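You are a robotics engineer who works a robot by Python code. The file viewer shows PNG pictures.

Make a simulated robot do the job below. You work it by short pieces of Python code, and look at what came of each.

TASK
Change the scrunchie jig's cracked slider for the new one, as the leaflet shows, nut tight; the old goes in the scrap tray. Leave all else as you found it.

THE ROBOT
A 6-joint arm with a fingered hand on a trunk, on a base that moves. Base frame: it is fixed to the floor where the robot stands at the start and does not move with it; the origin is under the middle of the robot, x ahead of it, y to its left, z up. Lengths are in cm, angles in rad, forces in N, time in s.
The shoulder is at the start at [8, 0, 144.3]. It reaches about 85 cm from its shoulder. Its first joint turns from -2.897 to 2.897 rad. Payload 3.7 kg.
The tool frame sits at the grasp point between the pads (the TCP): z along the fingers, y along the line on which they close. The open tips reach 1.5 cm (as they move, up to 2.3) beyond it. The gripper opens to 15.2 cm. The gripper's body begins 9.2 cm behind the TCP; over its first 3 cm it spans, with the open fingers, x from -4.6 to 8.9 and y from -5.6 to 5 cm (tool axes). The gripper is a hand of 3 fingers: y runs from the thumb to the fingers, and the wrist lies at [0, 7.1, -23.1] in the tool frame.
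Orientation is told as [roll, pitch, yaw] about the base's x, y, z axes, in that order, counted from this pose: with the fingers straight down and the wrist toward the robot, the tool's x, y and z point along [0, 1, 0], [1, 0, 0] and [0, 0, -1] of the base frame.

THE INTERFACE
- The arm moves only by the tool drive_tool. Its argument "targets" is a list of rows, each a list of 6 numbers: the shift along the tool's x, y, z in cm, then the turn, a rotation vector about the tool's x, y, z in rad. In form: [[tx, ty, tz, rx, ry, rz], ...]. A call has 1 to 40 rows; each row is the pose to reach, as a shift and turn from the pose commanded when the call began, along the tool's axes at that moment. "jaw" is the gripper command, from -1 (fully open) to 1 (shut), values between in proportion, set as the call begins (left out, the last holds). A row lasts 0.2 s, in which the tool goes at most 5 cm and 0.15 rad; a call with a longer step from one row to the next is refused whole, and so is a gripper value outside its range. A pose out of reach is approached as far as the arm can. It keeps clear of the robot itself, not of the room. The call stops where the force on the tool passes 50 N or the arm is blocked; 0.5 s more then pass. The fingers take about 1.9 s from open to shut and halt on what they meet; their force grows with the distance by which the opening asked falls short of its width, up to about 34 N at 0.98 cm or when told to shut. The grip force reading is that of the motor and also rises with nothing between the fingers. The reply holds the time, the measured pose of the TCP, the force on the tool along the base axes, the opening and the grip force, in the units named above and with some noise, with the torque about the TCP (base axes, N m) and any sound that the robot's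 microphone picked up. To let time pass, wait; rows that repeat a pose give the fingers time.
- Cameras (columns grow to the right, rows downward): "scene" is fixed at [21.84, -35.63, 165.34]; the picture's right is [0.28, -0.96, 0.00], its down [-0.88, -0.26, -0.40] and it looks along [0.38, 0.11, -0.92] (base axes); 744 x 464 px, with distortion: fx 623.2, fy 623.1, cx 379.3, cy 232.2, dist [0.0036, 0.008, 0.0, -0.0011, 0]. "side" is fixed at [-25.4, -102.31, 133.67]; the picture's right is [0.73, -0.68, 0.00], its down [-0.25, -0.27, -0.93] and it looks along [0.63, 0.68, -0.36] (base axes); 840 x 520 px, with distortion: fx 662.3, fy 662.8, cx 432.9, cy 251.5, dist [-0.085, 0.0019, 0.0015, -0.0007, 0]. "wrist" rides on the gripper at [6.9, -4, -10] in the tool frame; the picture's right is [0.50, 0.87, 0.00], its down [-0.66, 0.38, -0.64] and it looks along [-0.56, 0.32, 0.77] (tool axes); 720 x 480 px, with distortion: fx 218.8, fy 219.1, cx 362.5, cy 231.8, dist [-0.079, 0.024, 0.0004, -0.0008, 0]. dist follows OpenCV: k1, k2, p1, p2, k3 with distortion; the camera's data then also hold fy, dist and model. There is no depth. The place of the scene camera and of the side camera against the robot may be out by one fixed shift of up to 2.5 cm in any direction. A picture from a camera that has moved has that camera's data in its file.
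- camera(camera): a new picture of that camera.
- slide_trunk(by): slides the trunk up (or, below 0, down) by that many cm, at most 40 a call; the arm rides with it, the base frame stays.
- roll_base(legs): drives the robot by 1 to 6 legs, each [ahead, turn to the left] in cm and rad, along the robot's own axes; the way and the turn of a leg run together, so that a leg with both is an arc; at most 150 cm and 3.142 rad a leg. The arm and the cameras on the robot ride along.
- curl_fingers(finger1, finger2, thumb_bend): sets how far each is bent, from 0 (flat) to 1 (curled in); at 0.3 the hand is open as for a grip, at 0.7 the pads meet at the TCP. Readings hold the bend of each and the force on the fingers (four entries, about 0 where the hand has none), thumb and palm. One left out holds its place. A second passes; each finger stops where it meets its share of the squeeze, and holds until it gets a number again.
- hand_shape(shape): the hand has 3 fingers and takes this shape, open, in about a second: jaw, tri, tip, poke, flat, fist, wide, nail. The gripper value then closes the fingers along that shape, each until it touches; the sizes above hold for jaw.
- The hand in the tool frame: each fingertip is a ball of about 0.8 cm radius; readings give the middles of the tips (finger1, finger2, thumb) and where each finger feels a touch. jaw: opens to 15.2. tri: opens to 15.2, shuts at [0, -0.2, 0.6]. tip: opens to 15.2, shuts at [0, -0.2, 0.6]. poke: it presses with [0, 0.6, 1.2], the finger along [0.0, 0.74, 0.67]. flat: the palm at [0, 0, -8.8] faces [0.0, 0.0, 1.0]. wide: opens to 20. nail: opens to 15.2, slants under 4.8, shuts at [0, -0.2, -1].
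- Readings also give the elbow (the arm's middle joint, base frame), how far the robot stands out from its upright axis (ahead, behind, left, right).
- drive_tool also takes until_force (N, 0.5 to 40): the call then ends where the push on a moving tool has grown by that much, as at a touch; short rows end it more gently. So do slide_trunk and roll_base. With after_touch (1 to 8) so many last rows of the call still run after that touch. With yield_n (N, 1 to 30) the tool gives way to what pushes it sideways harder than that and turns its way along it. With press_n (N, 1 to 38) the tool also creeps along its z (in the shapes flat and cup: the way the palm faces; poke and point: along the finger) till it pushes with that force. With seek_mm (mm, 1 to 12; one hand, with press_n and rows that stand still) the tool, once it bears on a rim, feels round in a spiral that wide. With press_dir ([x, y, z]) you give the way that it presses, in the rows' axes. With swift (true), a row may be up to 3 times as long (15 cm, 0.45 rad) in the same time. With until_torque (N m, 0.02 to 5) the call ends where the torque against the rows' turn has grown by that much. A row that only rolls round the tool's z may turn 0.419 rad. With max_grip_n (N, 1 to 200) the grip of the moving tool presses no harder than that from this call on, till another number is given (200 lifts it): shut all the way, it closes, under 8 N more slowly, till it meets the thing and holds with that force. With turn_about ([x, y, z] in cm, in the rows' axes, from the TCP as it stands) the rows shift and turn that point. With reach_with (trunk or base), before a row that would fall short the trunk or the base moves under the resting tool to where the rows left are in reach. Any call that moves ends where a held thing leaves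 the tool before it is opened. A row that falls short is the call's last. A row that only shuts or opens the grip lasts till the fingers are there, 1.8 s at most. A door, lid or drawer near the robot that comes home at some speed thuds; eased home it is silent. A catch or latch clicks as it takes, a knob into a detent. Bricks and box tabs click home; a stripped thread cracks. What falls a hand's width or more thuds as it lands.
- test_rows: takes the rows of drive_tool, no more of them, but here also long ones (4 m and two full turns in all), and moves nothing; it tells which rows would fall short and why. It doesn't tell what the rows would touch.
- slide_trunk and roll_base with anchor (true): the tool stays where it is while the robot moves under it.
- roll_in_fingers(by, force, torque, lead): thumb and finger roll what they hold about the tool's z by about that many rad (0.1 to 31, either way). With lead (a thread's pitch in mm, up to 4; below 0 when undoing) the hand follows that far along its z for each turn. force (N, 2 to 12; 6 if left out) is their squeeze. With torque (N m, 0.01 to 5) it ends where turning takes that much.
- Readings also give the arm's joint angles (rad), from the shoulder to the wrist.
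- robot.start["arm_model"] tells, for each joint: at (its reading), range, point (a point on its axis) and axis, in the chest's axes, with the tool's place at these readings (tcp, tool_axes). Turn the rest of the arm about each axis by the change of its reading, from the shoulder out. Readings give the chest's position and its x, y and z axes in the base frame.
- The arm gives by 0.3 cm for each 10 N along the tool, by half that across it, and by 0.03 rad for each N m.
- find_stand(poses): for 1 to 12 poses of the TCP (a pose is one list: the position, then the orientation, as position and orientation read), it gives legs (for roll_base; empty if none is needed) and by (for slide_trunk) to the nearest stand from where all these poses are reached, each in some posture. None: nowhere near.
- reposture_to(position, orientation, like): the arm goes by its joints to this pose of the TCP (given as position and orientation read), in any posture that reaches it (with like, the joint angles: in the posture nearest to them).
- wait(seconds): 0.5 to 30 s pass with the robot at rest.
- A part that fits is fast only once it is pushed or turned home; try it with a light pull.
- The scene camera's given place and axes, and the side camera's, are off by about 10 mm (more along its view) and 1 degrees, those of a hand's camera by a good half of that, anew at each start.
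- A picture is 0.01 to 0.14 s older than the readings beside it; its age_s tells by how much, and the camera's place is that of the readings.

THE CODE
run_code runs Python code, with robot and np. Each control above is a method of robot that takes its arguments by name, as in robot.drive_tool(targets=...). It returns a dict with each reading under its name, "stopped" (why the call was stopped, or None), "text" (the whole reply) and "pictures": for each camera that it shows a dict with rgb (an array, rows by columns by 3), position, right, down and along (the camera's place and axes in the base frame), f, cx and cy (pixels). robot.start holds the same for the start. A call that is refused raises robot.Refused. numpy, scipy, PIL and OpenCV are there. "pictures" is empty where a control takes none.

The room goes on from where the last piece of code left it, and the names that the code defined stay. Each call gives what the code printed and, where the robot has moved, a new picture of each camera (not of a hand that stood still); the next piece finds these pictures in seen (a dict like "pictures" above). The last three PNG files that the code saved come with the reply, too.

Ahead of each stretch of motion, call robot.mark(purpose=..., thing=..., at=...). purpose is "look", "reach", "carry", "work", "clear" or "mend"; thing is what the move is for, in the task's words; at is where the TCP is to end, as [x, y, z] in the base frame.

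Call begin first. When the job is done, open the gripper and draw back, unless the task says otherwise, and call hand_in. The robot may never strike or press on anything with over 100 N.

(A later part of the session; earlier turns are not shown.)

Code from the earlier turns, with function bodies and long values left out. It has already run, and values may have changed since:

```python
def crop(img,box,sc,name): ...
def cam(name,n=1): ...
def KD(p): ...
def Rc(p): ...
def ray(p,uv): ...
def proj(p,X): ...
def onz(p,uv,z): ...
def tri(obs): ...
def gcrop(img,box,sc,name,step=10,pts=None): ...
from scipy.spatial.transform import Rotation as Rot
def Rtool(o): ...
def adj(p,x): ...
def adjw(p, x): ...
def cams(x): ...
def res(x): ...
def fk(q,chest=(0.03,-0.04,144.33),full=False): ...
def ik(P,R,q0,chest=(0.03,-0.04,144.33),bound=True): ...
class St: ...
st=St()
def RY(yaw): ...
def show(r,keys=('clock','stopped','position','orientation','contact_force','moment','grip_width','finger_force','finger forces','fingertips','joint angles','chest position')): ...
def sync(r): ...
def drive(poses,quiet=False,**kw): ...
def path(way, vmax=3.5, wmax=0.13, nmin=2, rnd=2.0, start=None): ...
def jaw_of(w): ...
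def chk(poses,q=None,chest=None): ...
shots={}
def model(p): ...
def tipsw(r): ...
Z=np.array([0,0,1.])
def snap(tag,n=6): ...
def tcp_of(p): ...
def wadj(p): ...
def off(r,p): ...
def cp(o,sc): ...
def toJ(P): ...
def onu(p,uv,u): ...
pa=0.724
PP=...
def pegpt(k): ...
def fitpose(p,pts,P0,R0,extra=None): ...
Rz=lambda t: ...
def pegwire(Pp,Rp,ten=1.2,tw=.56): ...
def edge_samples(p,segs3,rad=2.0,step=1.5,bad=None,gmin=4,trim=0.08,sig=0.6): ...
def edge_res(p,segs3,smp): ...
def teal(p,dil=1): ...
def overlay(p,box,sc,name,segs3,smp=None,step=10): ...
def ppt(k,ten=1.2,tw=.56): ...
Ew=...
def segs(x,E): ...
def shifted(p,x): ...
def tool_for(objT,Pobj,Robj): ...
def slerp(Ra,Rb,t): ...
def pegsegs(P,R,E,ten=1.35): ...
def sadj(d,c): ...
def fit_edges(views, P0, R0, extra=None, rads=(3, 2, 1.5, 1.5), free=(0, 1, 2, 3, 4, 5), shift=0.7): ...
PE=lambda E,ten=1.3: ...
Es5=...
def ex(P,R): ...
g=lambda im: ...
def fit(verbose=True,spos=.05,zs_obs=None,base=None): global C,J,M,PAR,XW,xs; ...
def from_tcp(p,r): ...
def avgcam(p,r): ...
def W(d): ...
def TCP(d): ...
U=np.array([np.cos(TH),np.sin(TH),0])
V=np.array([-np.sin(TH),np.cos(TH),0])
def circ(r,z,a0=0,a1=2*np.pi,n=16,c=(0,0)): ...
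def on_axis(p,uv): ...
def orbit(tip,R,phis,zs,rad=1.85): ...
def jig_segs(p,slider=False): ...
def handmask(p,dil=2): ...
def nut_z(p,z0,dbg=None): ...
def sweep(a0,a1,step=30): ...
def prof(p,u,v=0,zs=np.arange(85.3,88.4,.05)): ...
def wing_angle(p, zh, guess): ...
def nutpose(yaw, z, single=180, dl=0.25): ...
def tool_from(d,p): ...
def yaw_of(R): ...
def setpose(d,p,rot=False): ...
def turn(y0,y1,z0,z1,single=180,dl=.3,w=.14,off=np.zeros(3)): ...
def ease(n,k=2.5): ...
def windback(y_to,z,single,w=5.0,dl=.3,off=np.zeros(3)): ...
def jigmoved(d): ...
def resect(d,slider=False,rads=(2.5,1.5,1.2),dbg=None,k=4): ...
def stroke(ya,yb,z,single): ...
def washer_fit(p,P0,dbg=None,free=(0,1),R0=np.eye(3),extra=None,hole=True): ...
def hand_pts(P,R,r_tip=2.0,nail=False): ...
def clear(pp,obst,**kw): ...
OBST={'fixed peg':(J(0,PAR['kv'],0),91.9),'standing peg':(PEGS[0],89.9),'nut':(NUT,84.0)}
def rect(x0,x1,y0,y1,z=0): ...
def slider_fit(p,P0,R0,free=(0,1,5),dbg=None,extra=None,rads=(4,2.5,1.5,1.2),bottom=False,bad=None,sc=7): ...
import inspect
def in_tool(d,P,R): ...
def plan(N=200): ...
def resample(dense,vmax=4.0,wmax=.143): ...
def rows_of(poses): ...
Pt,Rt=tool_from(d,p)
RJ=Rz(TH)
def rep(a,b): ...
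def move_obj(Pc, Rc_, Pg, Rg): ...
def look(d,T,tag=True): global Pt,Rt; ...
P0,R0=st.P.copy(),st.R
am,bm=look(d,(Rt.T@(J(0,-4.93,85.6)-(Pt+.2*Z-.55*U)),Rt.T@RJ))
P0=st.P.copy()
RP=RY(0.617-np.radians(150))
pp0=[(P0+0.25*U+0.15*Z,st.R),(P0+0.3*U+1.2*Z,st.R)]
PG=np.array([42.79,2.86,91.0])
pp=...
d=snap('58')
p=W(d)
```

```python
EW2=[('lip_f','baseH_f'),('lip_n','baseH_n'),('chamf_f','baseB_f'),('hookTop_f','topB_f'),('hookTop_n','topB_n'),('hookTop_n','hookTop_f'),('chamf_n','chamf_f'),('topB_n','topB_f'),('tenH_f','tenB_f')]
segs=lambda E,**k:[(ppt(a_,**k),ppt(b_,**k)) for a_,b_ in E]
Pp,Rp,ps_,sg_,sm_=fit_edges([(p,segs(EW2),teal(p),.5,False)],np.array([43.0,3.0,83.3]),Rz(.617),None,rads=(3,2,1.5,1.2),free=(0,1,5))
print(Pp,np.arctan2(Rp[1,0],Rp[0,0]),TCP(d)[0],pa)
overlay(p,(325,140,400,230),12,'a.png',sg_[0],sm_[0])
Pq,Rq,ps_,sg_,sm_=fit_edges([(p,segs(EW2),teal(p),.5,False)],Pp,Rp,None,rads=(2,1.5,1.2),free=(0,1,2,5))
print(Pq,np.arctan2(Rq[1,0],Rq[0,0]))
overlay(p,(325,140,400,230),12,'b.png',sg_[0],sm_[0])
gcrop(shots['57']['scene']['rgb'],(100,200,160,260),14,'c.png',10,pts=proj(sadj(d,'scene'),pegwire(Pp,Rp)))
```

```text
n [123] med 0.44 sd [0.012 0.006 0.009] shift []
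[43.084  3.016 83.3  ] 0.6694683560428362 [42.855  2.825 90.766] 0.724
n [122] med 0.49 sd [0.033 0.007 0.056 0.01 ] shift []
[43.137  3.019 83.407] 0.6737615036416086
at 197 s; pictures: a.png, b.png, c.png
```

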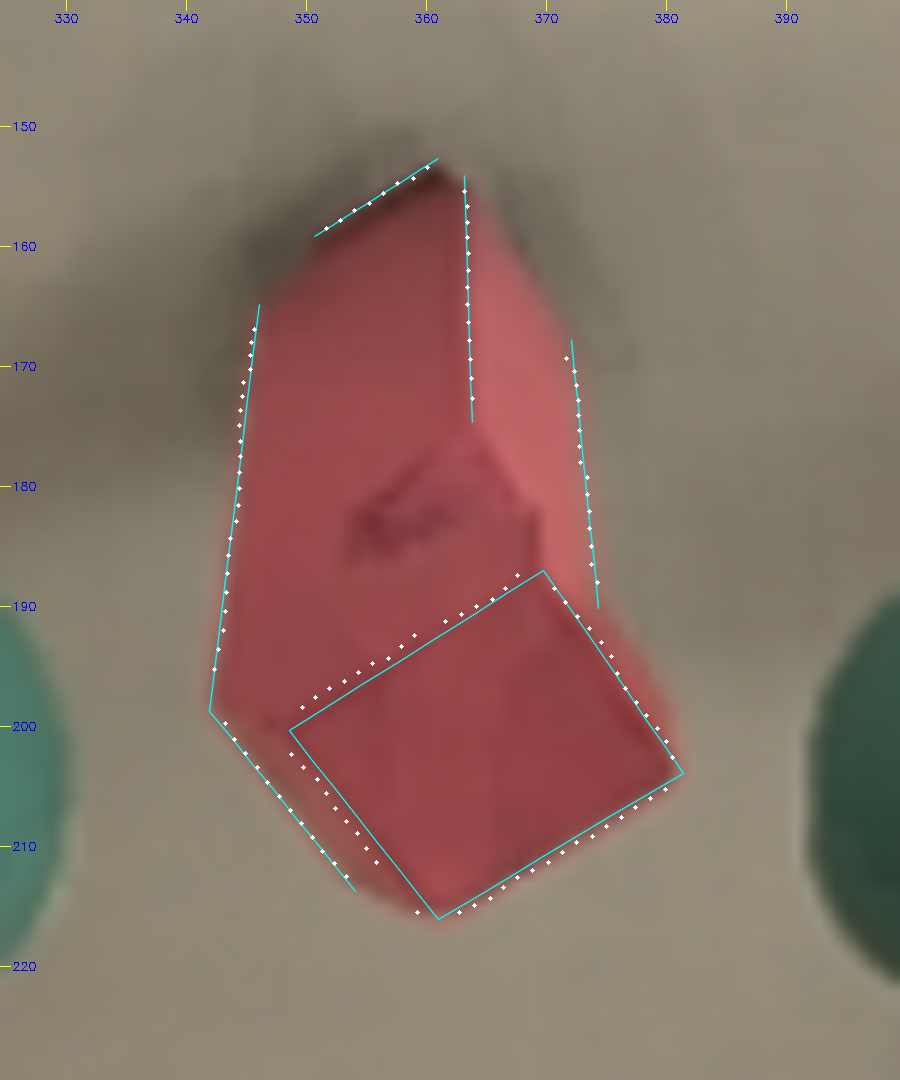

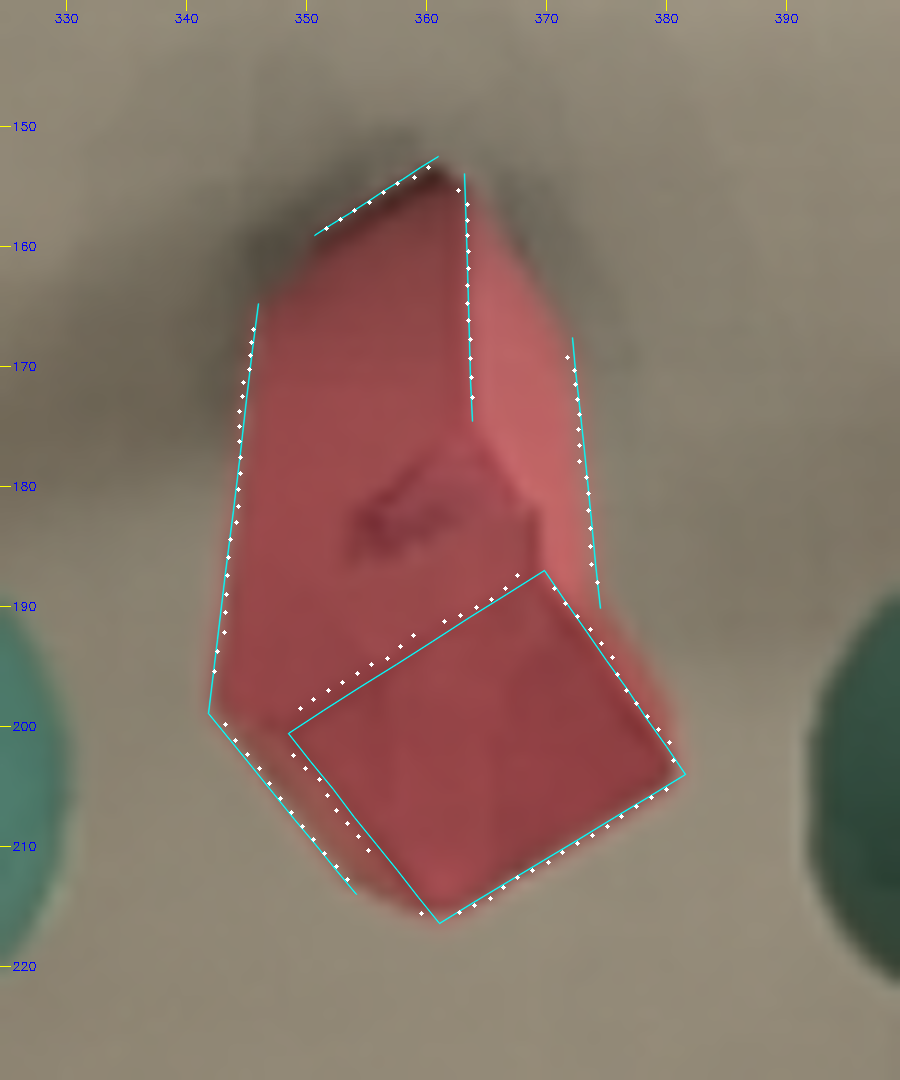

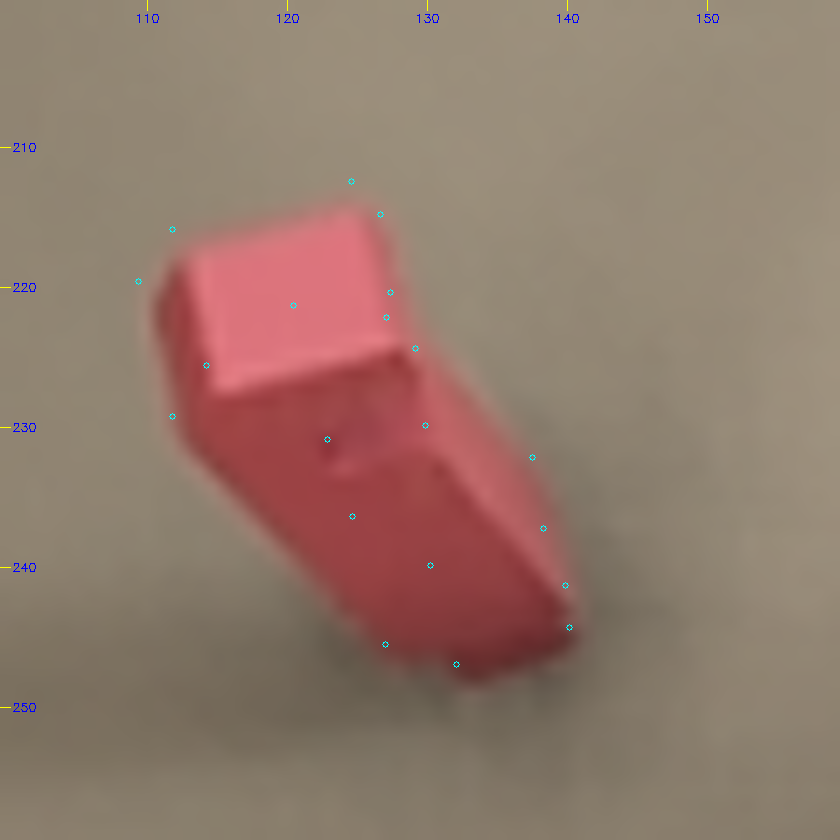

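```python
Pt,Rt=TCP(d);st.P=Pt.copy();st.R=slerp(Rt,Rtool(st.r['orientation']),.5)
yp=0.66;RP=RY(yp-np.radians(150));hk=-Rz(yp)[:,1]
G=np.r_[(Pp+0.2*hk)[:2],84.55];P0,R0=st.P.copy(),st.R
pp=[(P0+(G-P0)*[w,w,z],slerp(R0,RP,w)) for w,z in((.6,.1),(1,.32),(1,.6),(1,.85),(1,1))]
r=drive(pp)
d=snap('59');p=W(d);Pt,Rt=TCP(d)
EW3=EW2+[('baseH_f','baseB_f'),('baseH_f','baseH_n')]
Pp2,Rp2,ps_,sg_,sm_=fit_edges([(p,segs(EW2),teal(p),.5,False)],Pp,Rp,None,rads=(4,2.5,1.5,1.2),free=(0,1,5))
print(Pp2,np.arctan2(Rp2[1,0],Rp2[0,0]),Pt,Rp2.T@(Pt-Pp2),yaw_of(Rt))
overlay(p,(290,160,430,330),7,'a.png',sg_[0],sm_[0])
gcrop(d['side']['rgb'],(290,190,400,290),9,'b.png',10)
```

```text
clock=198.4; stopped=None; position=[43.15, 2.94, 84.57]; orientation=[0.005, 0.001, -1.962]; contact_force=[0.0, 0.3, 1.5]; moment=[0.02, -0.01, -0.01]; grip_width=4.08; finger_force=0.0; finger forces=[0.0, 0.0, 0.0, 0.0, 0.0, 0.0]; fingertips=[[2.46, 1.43, -1.02], [-2.46, 1.44, -1.08], [0.01, -2.83, -1.0]]; joint angles=[0.108, 0.086, 0.0, 1.506, 0.675, -1.403, 1.803]; chest position=[0.05, 0.01, 144.32]
  >> ["joints allow a turn about the tool's z of: [0.873, -1.222]"]
n [183] med 0.78 sd [0.009 0.006 0.007] shift []
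[43.098  3.083 83.3  ] 0.6715492033317881 [43.086  2.974 84.559] [-0.077 -0.078  1.259] [ 0.004 -0.    -1.961]
at 198 s; pictures: scene, wrist, side, a.png, b.png
```

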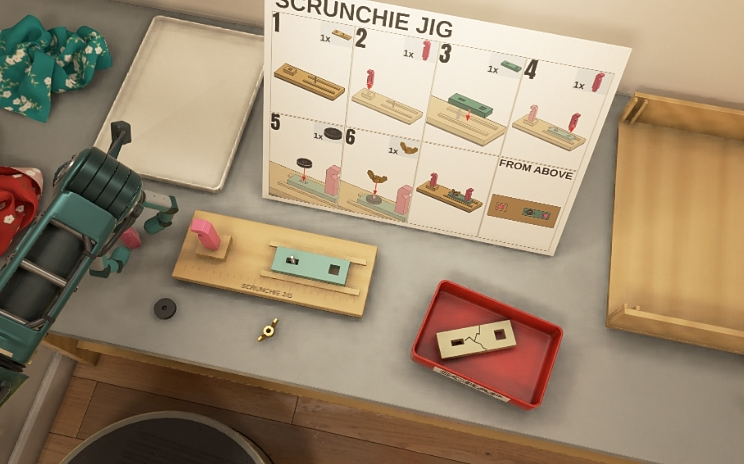

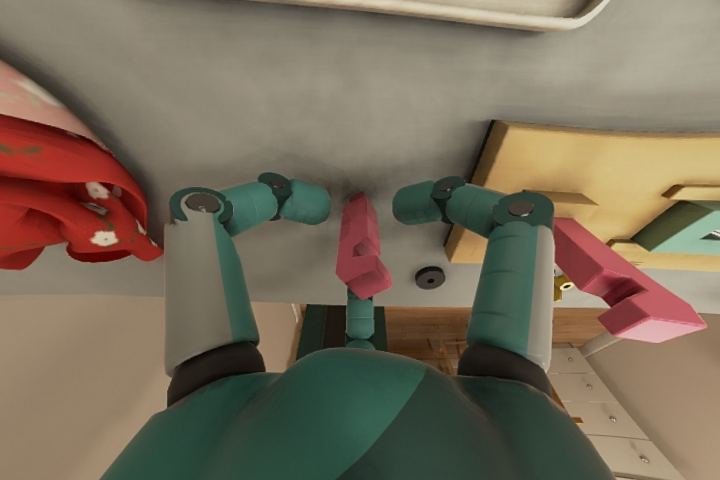

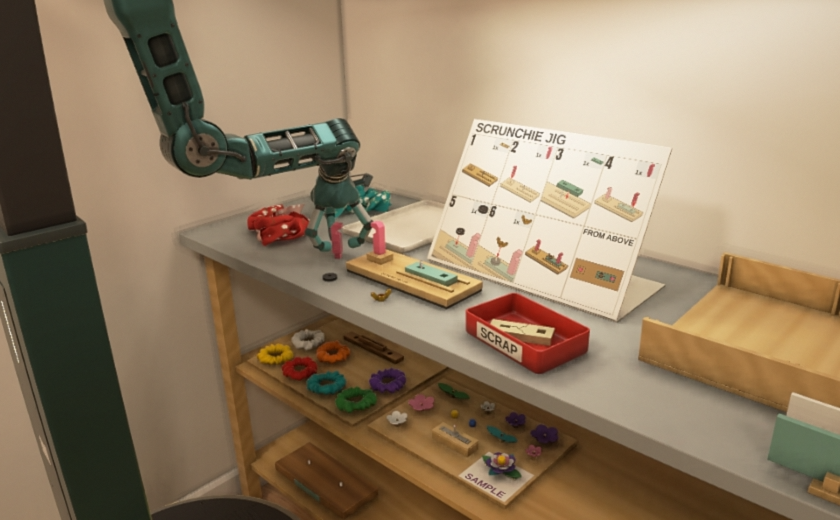

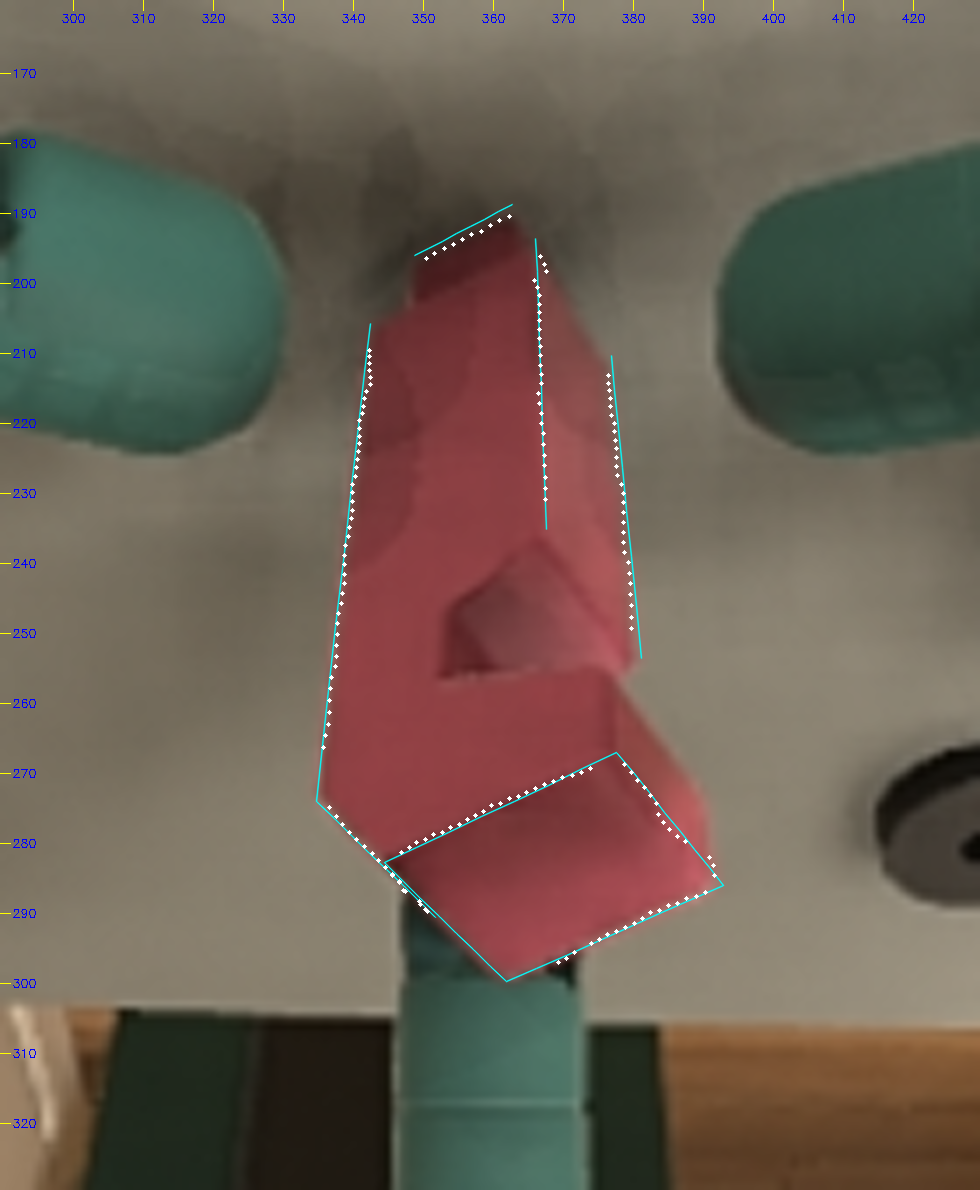

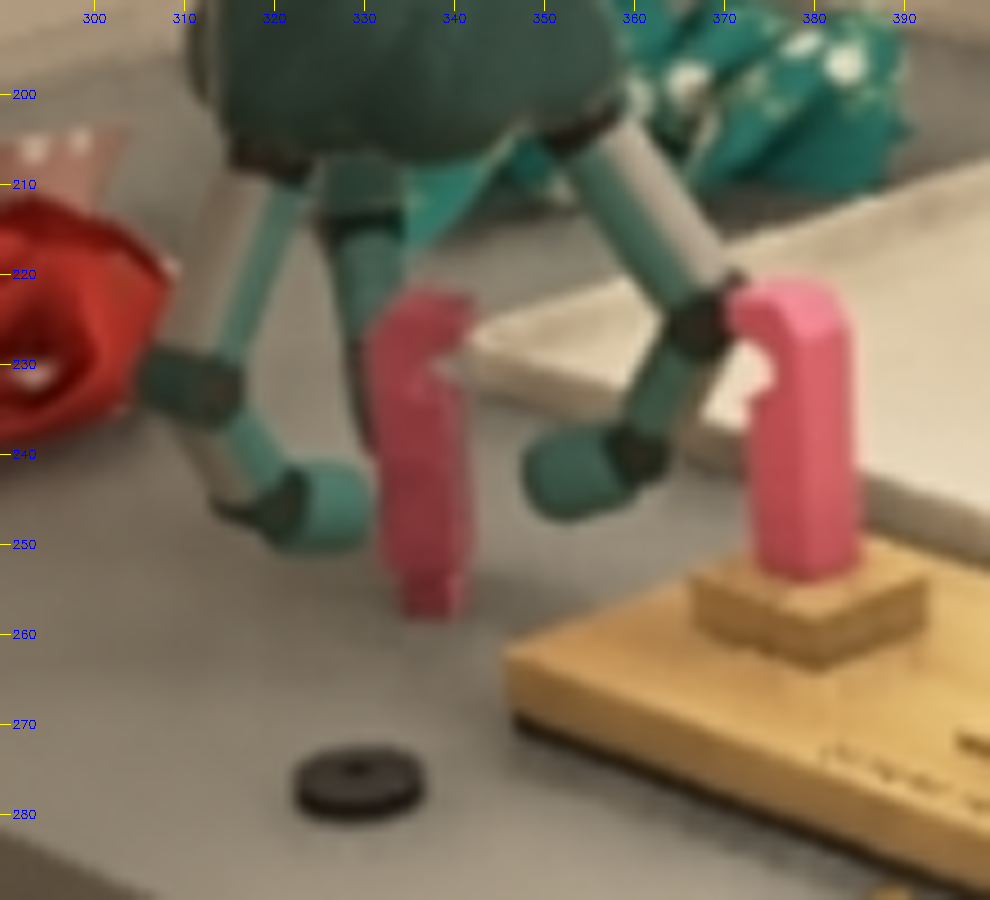

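```python
G=st.P+Rp2@np.array([0.04,-0.16,0])
r=drive([(G,st.R)]*6,jaw=1,max_grip_n=6)
d=snap('60');p=W(d);Pt,Rt=TCP(d)
Pp3,Rp3,ps_,sg_,sm_=fit_edges([(p,segs(EW2),teal(p),.5,False)],Pp2,Rp2,lambda P,R:(P[2]-83.3)/.03,rads=(5,3,2,1.5,1.2),free=(0,1,2,3,4,5))
print(Pp3,Rot.from_matrix(Rp2.T@Rp3).as_rotvec(),Pt,Rp3.T@(Pt-Pp3),yaw_of(Rt))
overlay(p,(290,160,430,330),7,'a.png',sg_[0],sm_[0])
gcrop(d['side']['rgb'],(290,190,400,290),9,'b.png',10)
```

```text
clock=200.0; stopped=None; position=[43.29, 2.85, 84.43]; orientation=[0.004, 0.001, -1.953]; contact_force=[0.1, 0.7, -0.8]; moment=[-0.04, -0.03, 0.03]; grip_width=1.67; finger_force=6.0; finger forces=[0.2, 0.5, 0.1, 0.1, 0.5, 0.1]; fingertips=[[1.2, 0.61, -1.0], [-1.46, 0.86, -0.97], [0.01, -1.89, -0.98]]; joint angles=[0.112, 0.091, 0.0, 1.499, 0.677, -1.41, 1.791]; chest position=[0.04, 0.01, 144.32]
  >> ['mean force: [-0.1, 0.13, 0.06]', 'touch: [-, [-1.12, 0.15, -1.02], [-0.37, -1.15, -0.99]]', "joints allow a turn about the tool's z of: [0.873, -1.222]"]
n [144] med 0.45 sd [0.027 0.011 0.029 0.002 0.003 0.008] shift []
[43.076  3.197 83.144] [-0.03   0.014 -0.037] [43.212  2.821 84.478] [-0.131 -0.424  1.32 ] [ 0.004 -0.001 -1.952]
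at 200 s; pictures: scene, wrist, side, a.png, b.png
```

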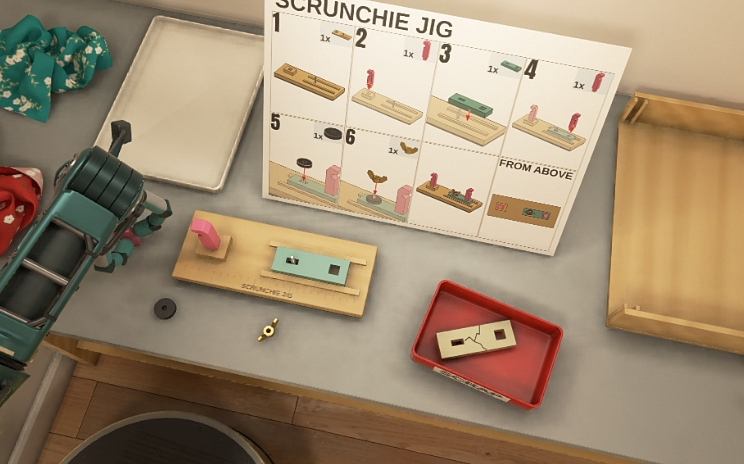

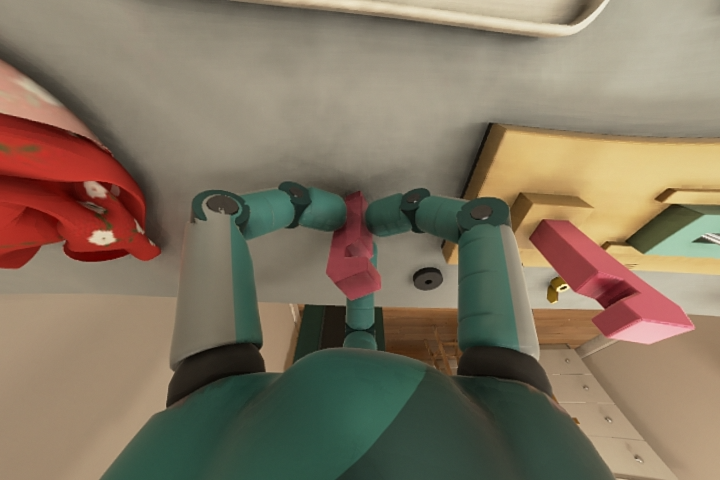

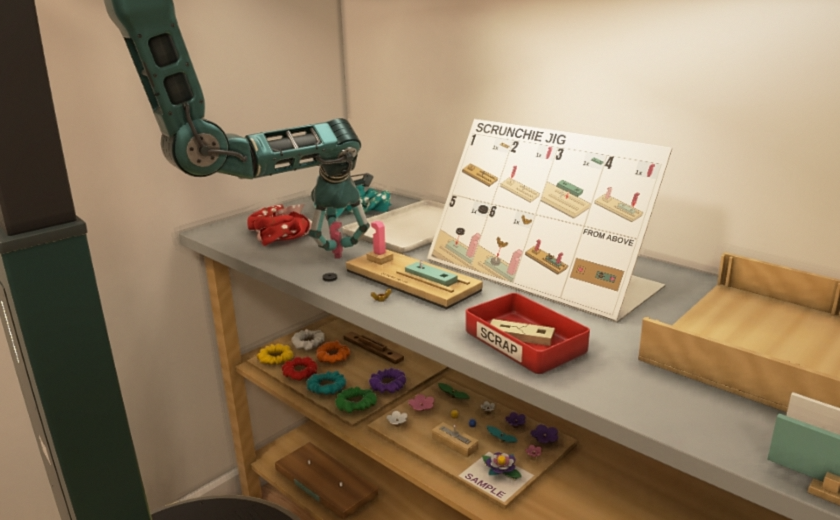

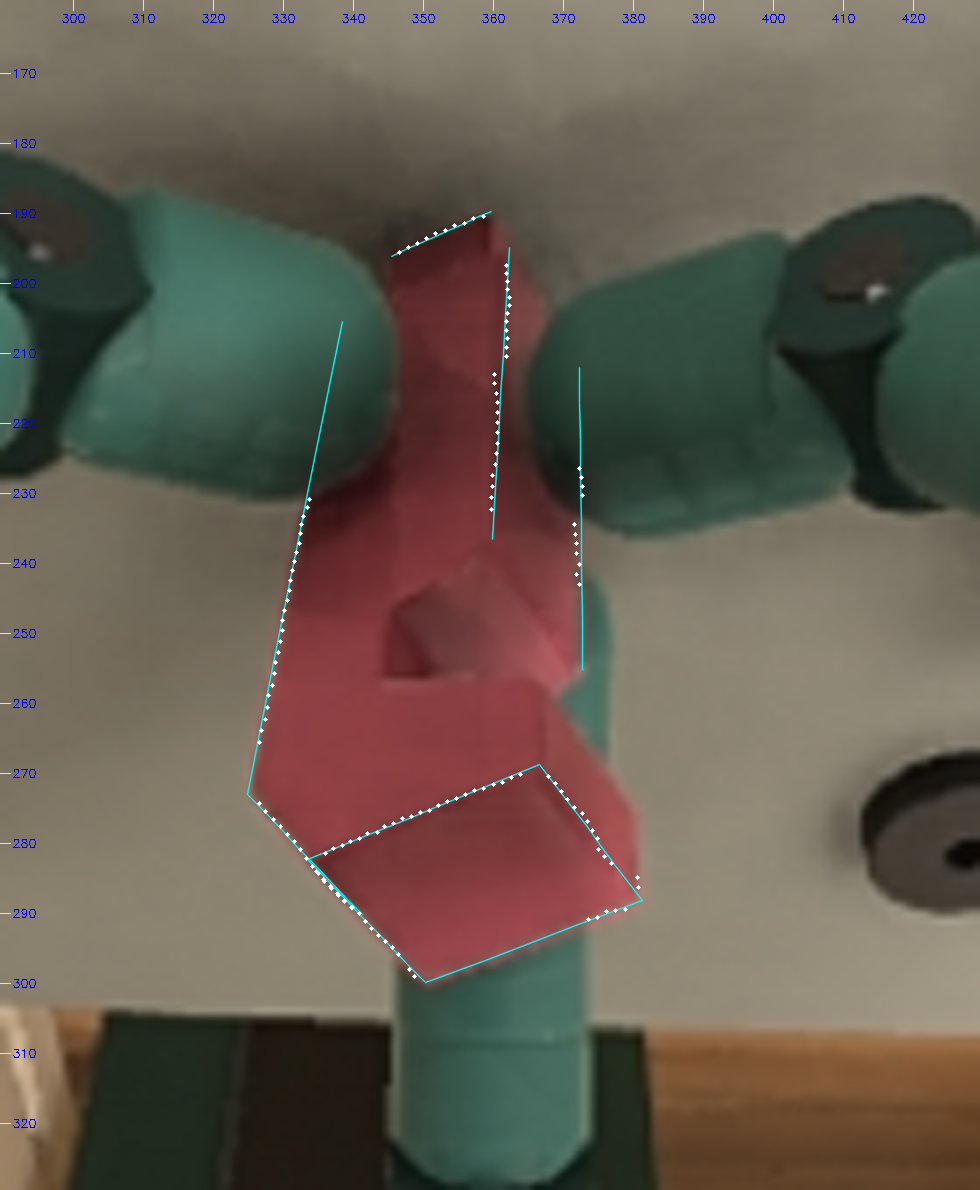

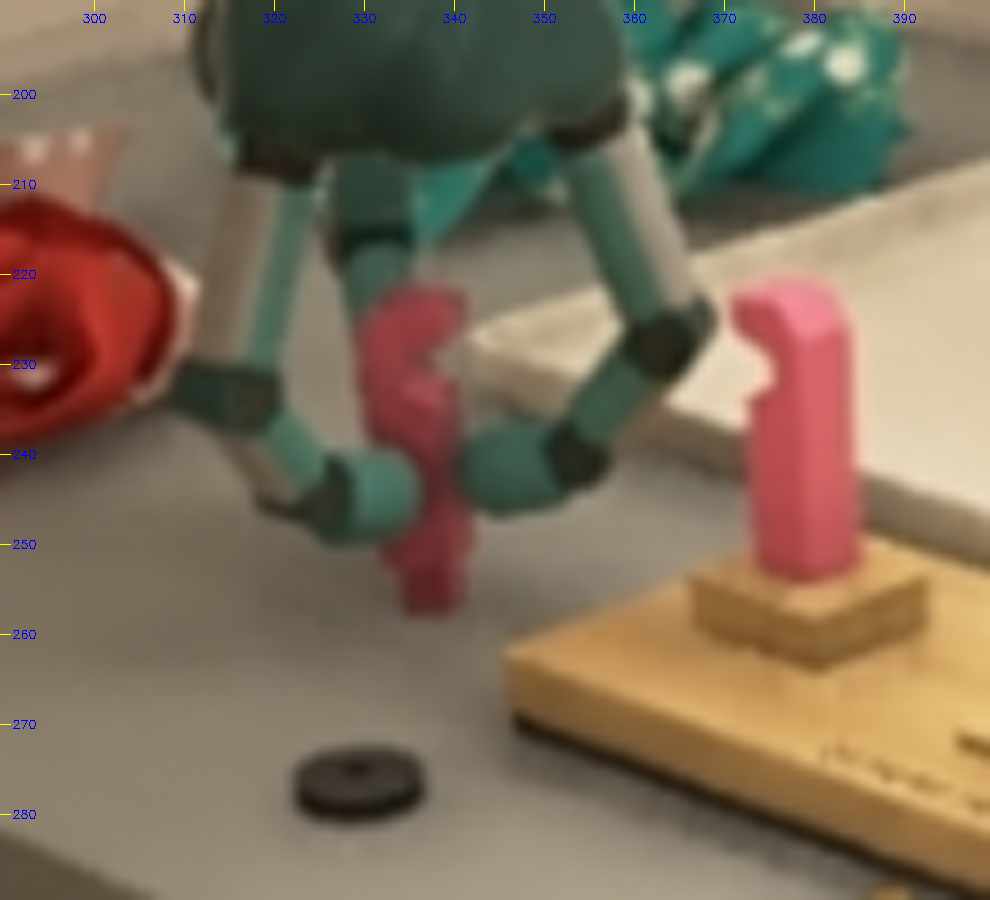

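```python
r=robot.wait(seconds=0.5);show(r);st.r=r
d=snap('61');p=W(d);Pt,Rt=TCP(d)
Pp3,Rp3,ps_,sg_,sm_=fit_edges([(p,segs(EW2),teal(p),.5,False)],Pp3,Rp3,lambda P,R:(P[2]-83.3)/.03,rads=(5,3,2,1.5,1.2),free=(0,1,2,3,4,5))
print(Pp3,Rot.from_matrix(Rp2.T@Rp3).as_rotvec(),Pt,Rp3.T@(Pt-Pp3),yaw_of(Rt))
overlay(p,(290,160,430,330),7,'a.png',sg_[0],sm_[0])
gcrop(d['side']['rgb'],(290,190,400,290),9,'b.png',10)
```

```text
clock=200.5; stopped=None; position=[43.28, 2.85, 84.41]; orientation=[0.004, 0.001, -1.953]; contact_force=[0.5, 1.2, -0.6]; moment=[-0.01, -0.01, 0.02]; grip_width=1.55; finger_force=4.7; finger forces=[0.9, 4.3, 0.0, 0.0, 4.0, 0.0]; fingertips=[[0.9, 0.45, -1.19], [-1.43, 0.79, -0.98], [0.02, -1.79, -1.02]]; joint angles=[0.112, 0.091, 0.0, 1.497, 0.677, -1.41, 1.791]; chest position=[0.03, 0.01, 144.32]
  >> ['mean force: [-0.28, 0.22, 0.25]', 'touch: [[0.3, 0.21, -1.11], [-1.28, 0.14, -0.5], [-0.49, -1.15, -0.51]]']
n [116] med 0.35 sd [0.033 0.013 0.036 0.003 0.004 0.008] shift []
[43.217  3.093 83.197] [-0.128  0.002  0.002] [43.201  2.826 84.459] [-0.181 -0.359  1.225] [ 0.004 -0.001 -1.952]
at 200 s; pictures: scene, wrist, side, a.png, b.png
```

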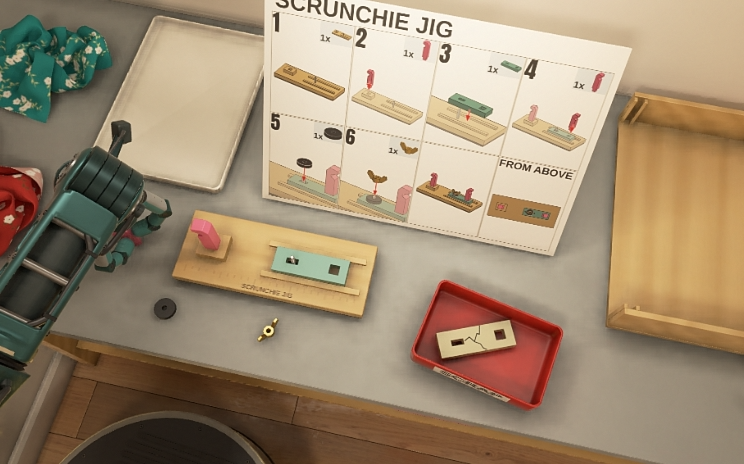

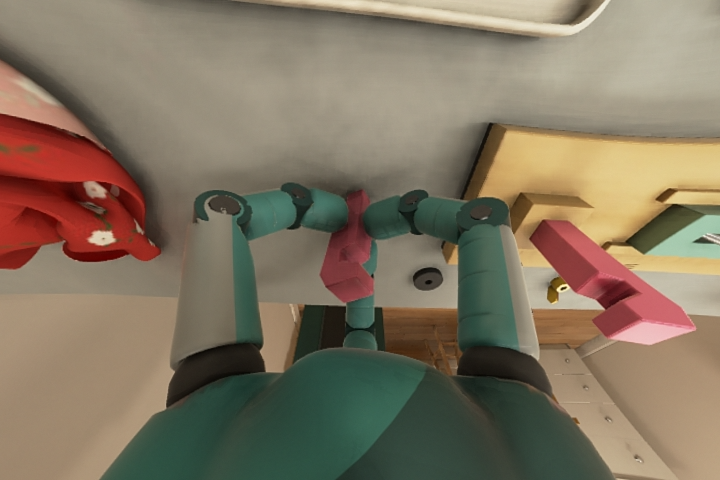

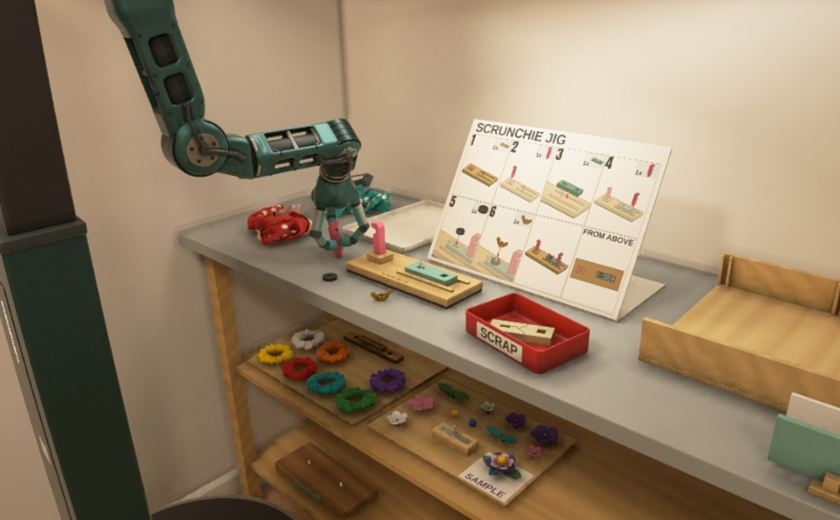

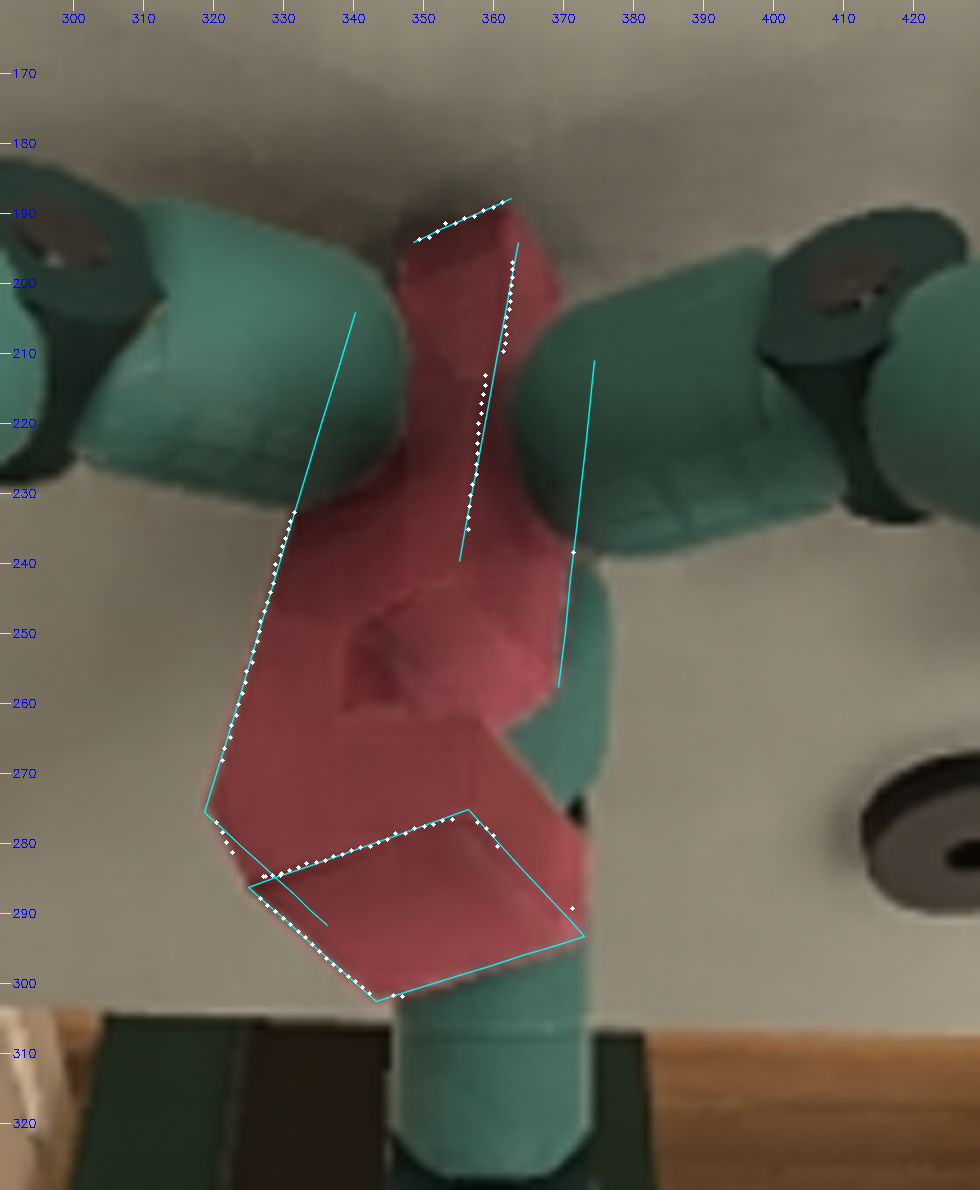

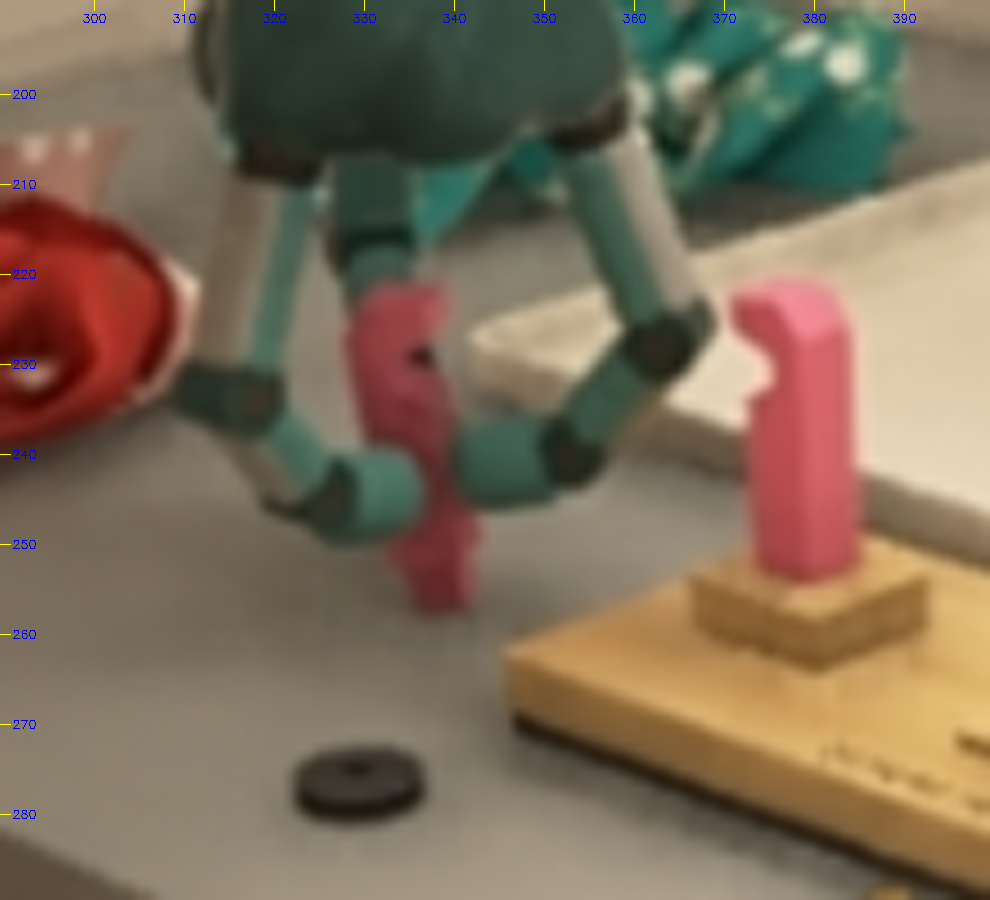

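```python
TP=(Rt.T@(Pp3-Pt),Rt.T@Rp3)
SOCK=J(-0.13,-8.03,85.5)
def tool_at(T,P,R): 
    Rt_=R@T[1].T; return P-Rt_@T[0],Rt_
Pg,Rg=tool_at(TP,SOCK+2.6*Z,RJ);print(toJ(Pg),yaw_of(Rg))
P0,R0=st.P.copy(),st.R
pp0=[(P0+z*Z,R0) for z in(.5,1.4)]
pp=path([(P0+[-.5,0,8.4],R0),(np.array([41.2,-9.5,93.4]),slerp(R0,Rg,.4)),(Pg+[-1.0,3.0,3.0],slerp(R0,Rg,.95)),(Pg,Rg)],vmax=3.4,rnd=2.5,start=pp0[-1])
print(len(pp),clear(pp,{k:v for k,v in OBST.items() if k!='standing peg'},nail=True,r_tip=1.7))
print(np.array([toJ(P+R@(TP[0]+TP[1]@[0,0,-1.25])) for P,R in pp]).round(1))
t=robot.test_rows(targets=rows_of(pp0+pp))['text'];print(t)
```

```text
[-0.311 -8.389 89.325] [-0.107  0.064 -2.538]
13 {'fixed peg': 1.3, 'nut': 8.2, 'leaflet': 8.7}
[[-0.6 19.9 84.6]
 [-0.8 20.  86.8]
 [-1.1 19.5 89.7]
 [-1.8 17.  90.6]
 [-2.5 13.7 90.7]
 [-3.3 10.4 90.8]
 [-3.5  7.1 90.8]
 [-2.9  3.9 90.6]
 [-2.1  0.6 90.3]
 [-1.4 -2.7 90. ]
 [-0.7 -5.6 89. ]
 [-0.3 -7.2 87.6]
 [-0.1 -8.  86.9]]
every row is in reach
fingertips at the last pose, as now bent (base frame): [[46.5, -26.3, 90.5], [44.9, -24.6, 90.5], [47.9, -24.2, 90.5]]
at 200 s; pictures: scene, wrist, side
```

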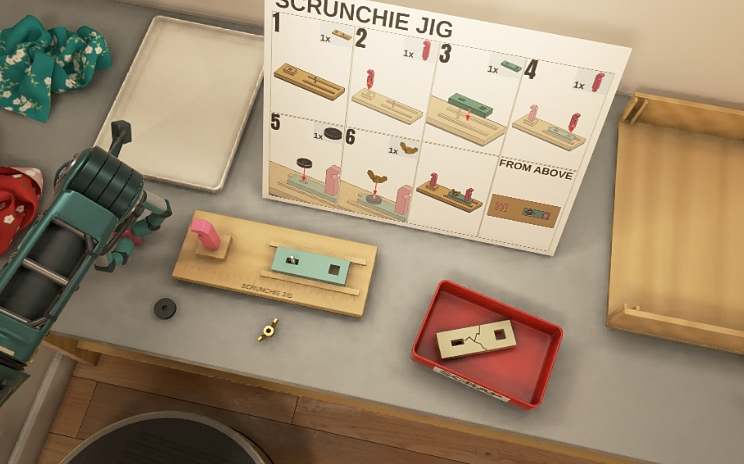

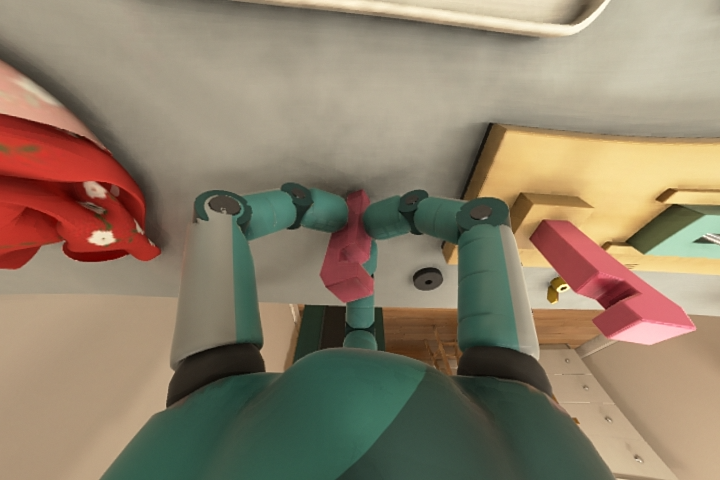

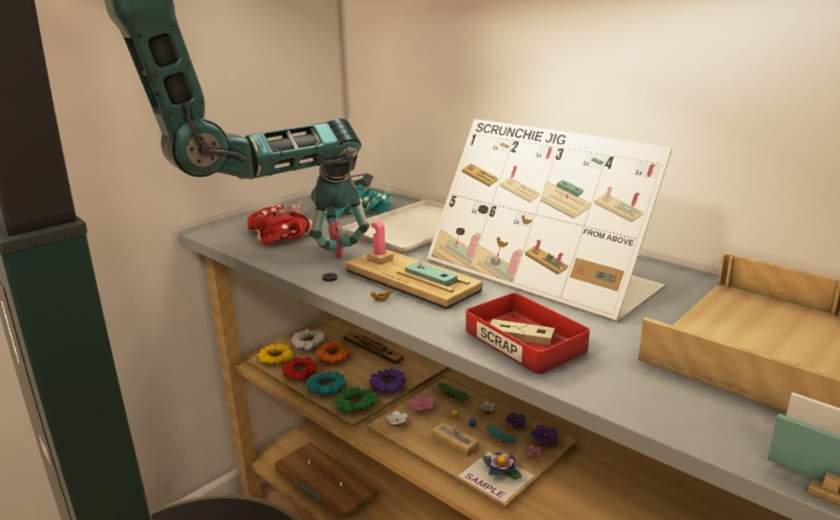

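```python
pp=path([(P0+[-.5,0,8.8],R0),(np.array([41.2,-9.5,93.9]),slerp(R0,Rg,.4)),(Pg+[-1.0,3.0,3.0],slerp(R0,Rg,.95)),(Pg,Rg)],vmax=3.4,rnd=2.5,start=pp0[-1])
robot.mark(purpose='carry',thing='hook peg',at=[float(x) for x in Pg-2.6*Z])
r=drive(pp0+pp)
d=snap('62')
def pegrep(P,R): print('shoulder',toJ(P),'tenon end',toJ(P+R@[0,0,-1.25]),'rot',Rot.from_matrix(RJ.T@R).as_rotvec())
p=resect(d,False,dbg='c.png');Pt,Rt=tool_from(d,p);print('tool',toJ(Pt),yaw_of(Rt))
Pp4,Rp4,ps_,sg_,sm_=fit_edges([(p,segs(EW2),teal(p),.5,False)],Pt+Rt@TP[0],Rt@TP[1],None,rads=(4,3,2,1.5,1.2),free=(0,1,2,3,4,5))
pegrep(Pp4,Rp4)
overlay(p,(290,160,430,330),7,'a.png',sg_[0],sm_[0])
gcrop(d['side']['rgb'],(400,210,490,295),12,'b.png',10,pts=proj(sadj(d,'side'),pegwire(Pp4,Rp4)))
```

```text
clock=204.2; stopped=None; position=[46.34, -25.16, 89.36]; orientation=[-0.103, 0.066, -2.535]; contact_force=[0.4, -0.4, 0.3]; moment=[0.0, 0.01, 0.03]; grip_width=1.45; finger_force=4.1; finger forces=[0.7, 5.1, 0.0, 0.0, 4.9, 0.0]; fingertips=[[1.02, 0.57, -1.04], [-1.43, 0.79, -0.98], [0.02, -1.79, -1.02]]; joint angles=[0.777, 0.51, 0.0, 1.023, 0.77, -1.492, 1.745]; chest position=[0.04, -0.0, 144.32]
  >> ['touch: [[0.25, 0.18, -0.95], [-1.12, 0.2, -0.62], [-0.46, -1.16, -0.69]]', "joints allow a turn about the tool's z of: [1.047, -0.698]"]
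resect [-0.024 -0.034 -0.029 -0.001  0.001  0.002] 164 0.39
tool [-0.426 -8.334 89.3  ] [-0.103  0.064 -2.531]
n [113] med 0.39 sd [0.033 0.03  0.051 0.006 0.005 0.008] shift []
shoulder [-0.012 -8.082 88.432] tenon end [-0.035 -7.993 87.186] rot [0.072 0.016 0.063]
at 204 s; pictures: scene, wrist, side, c.png, a.png, b.png
```

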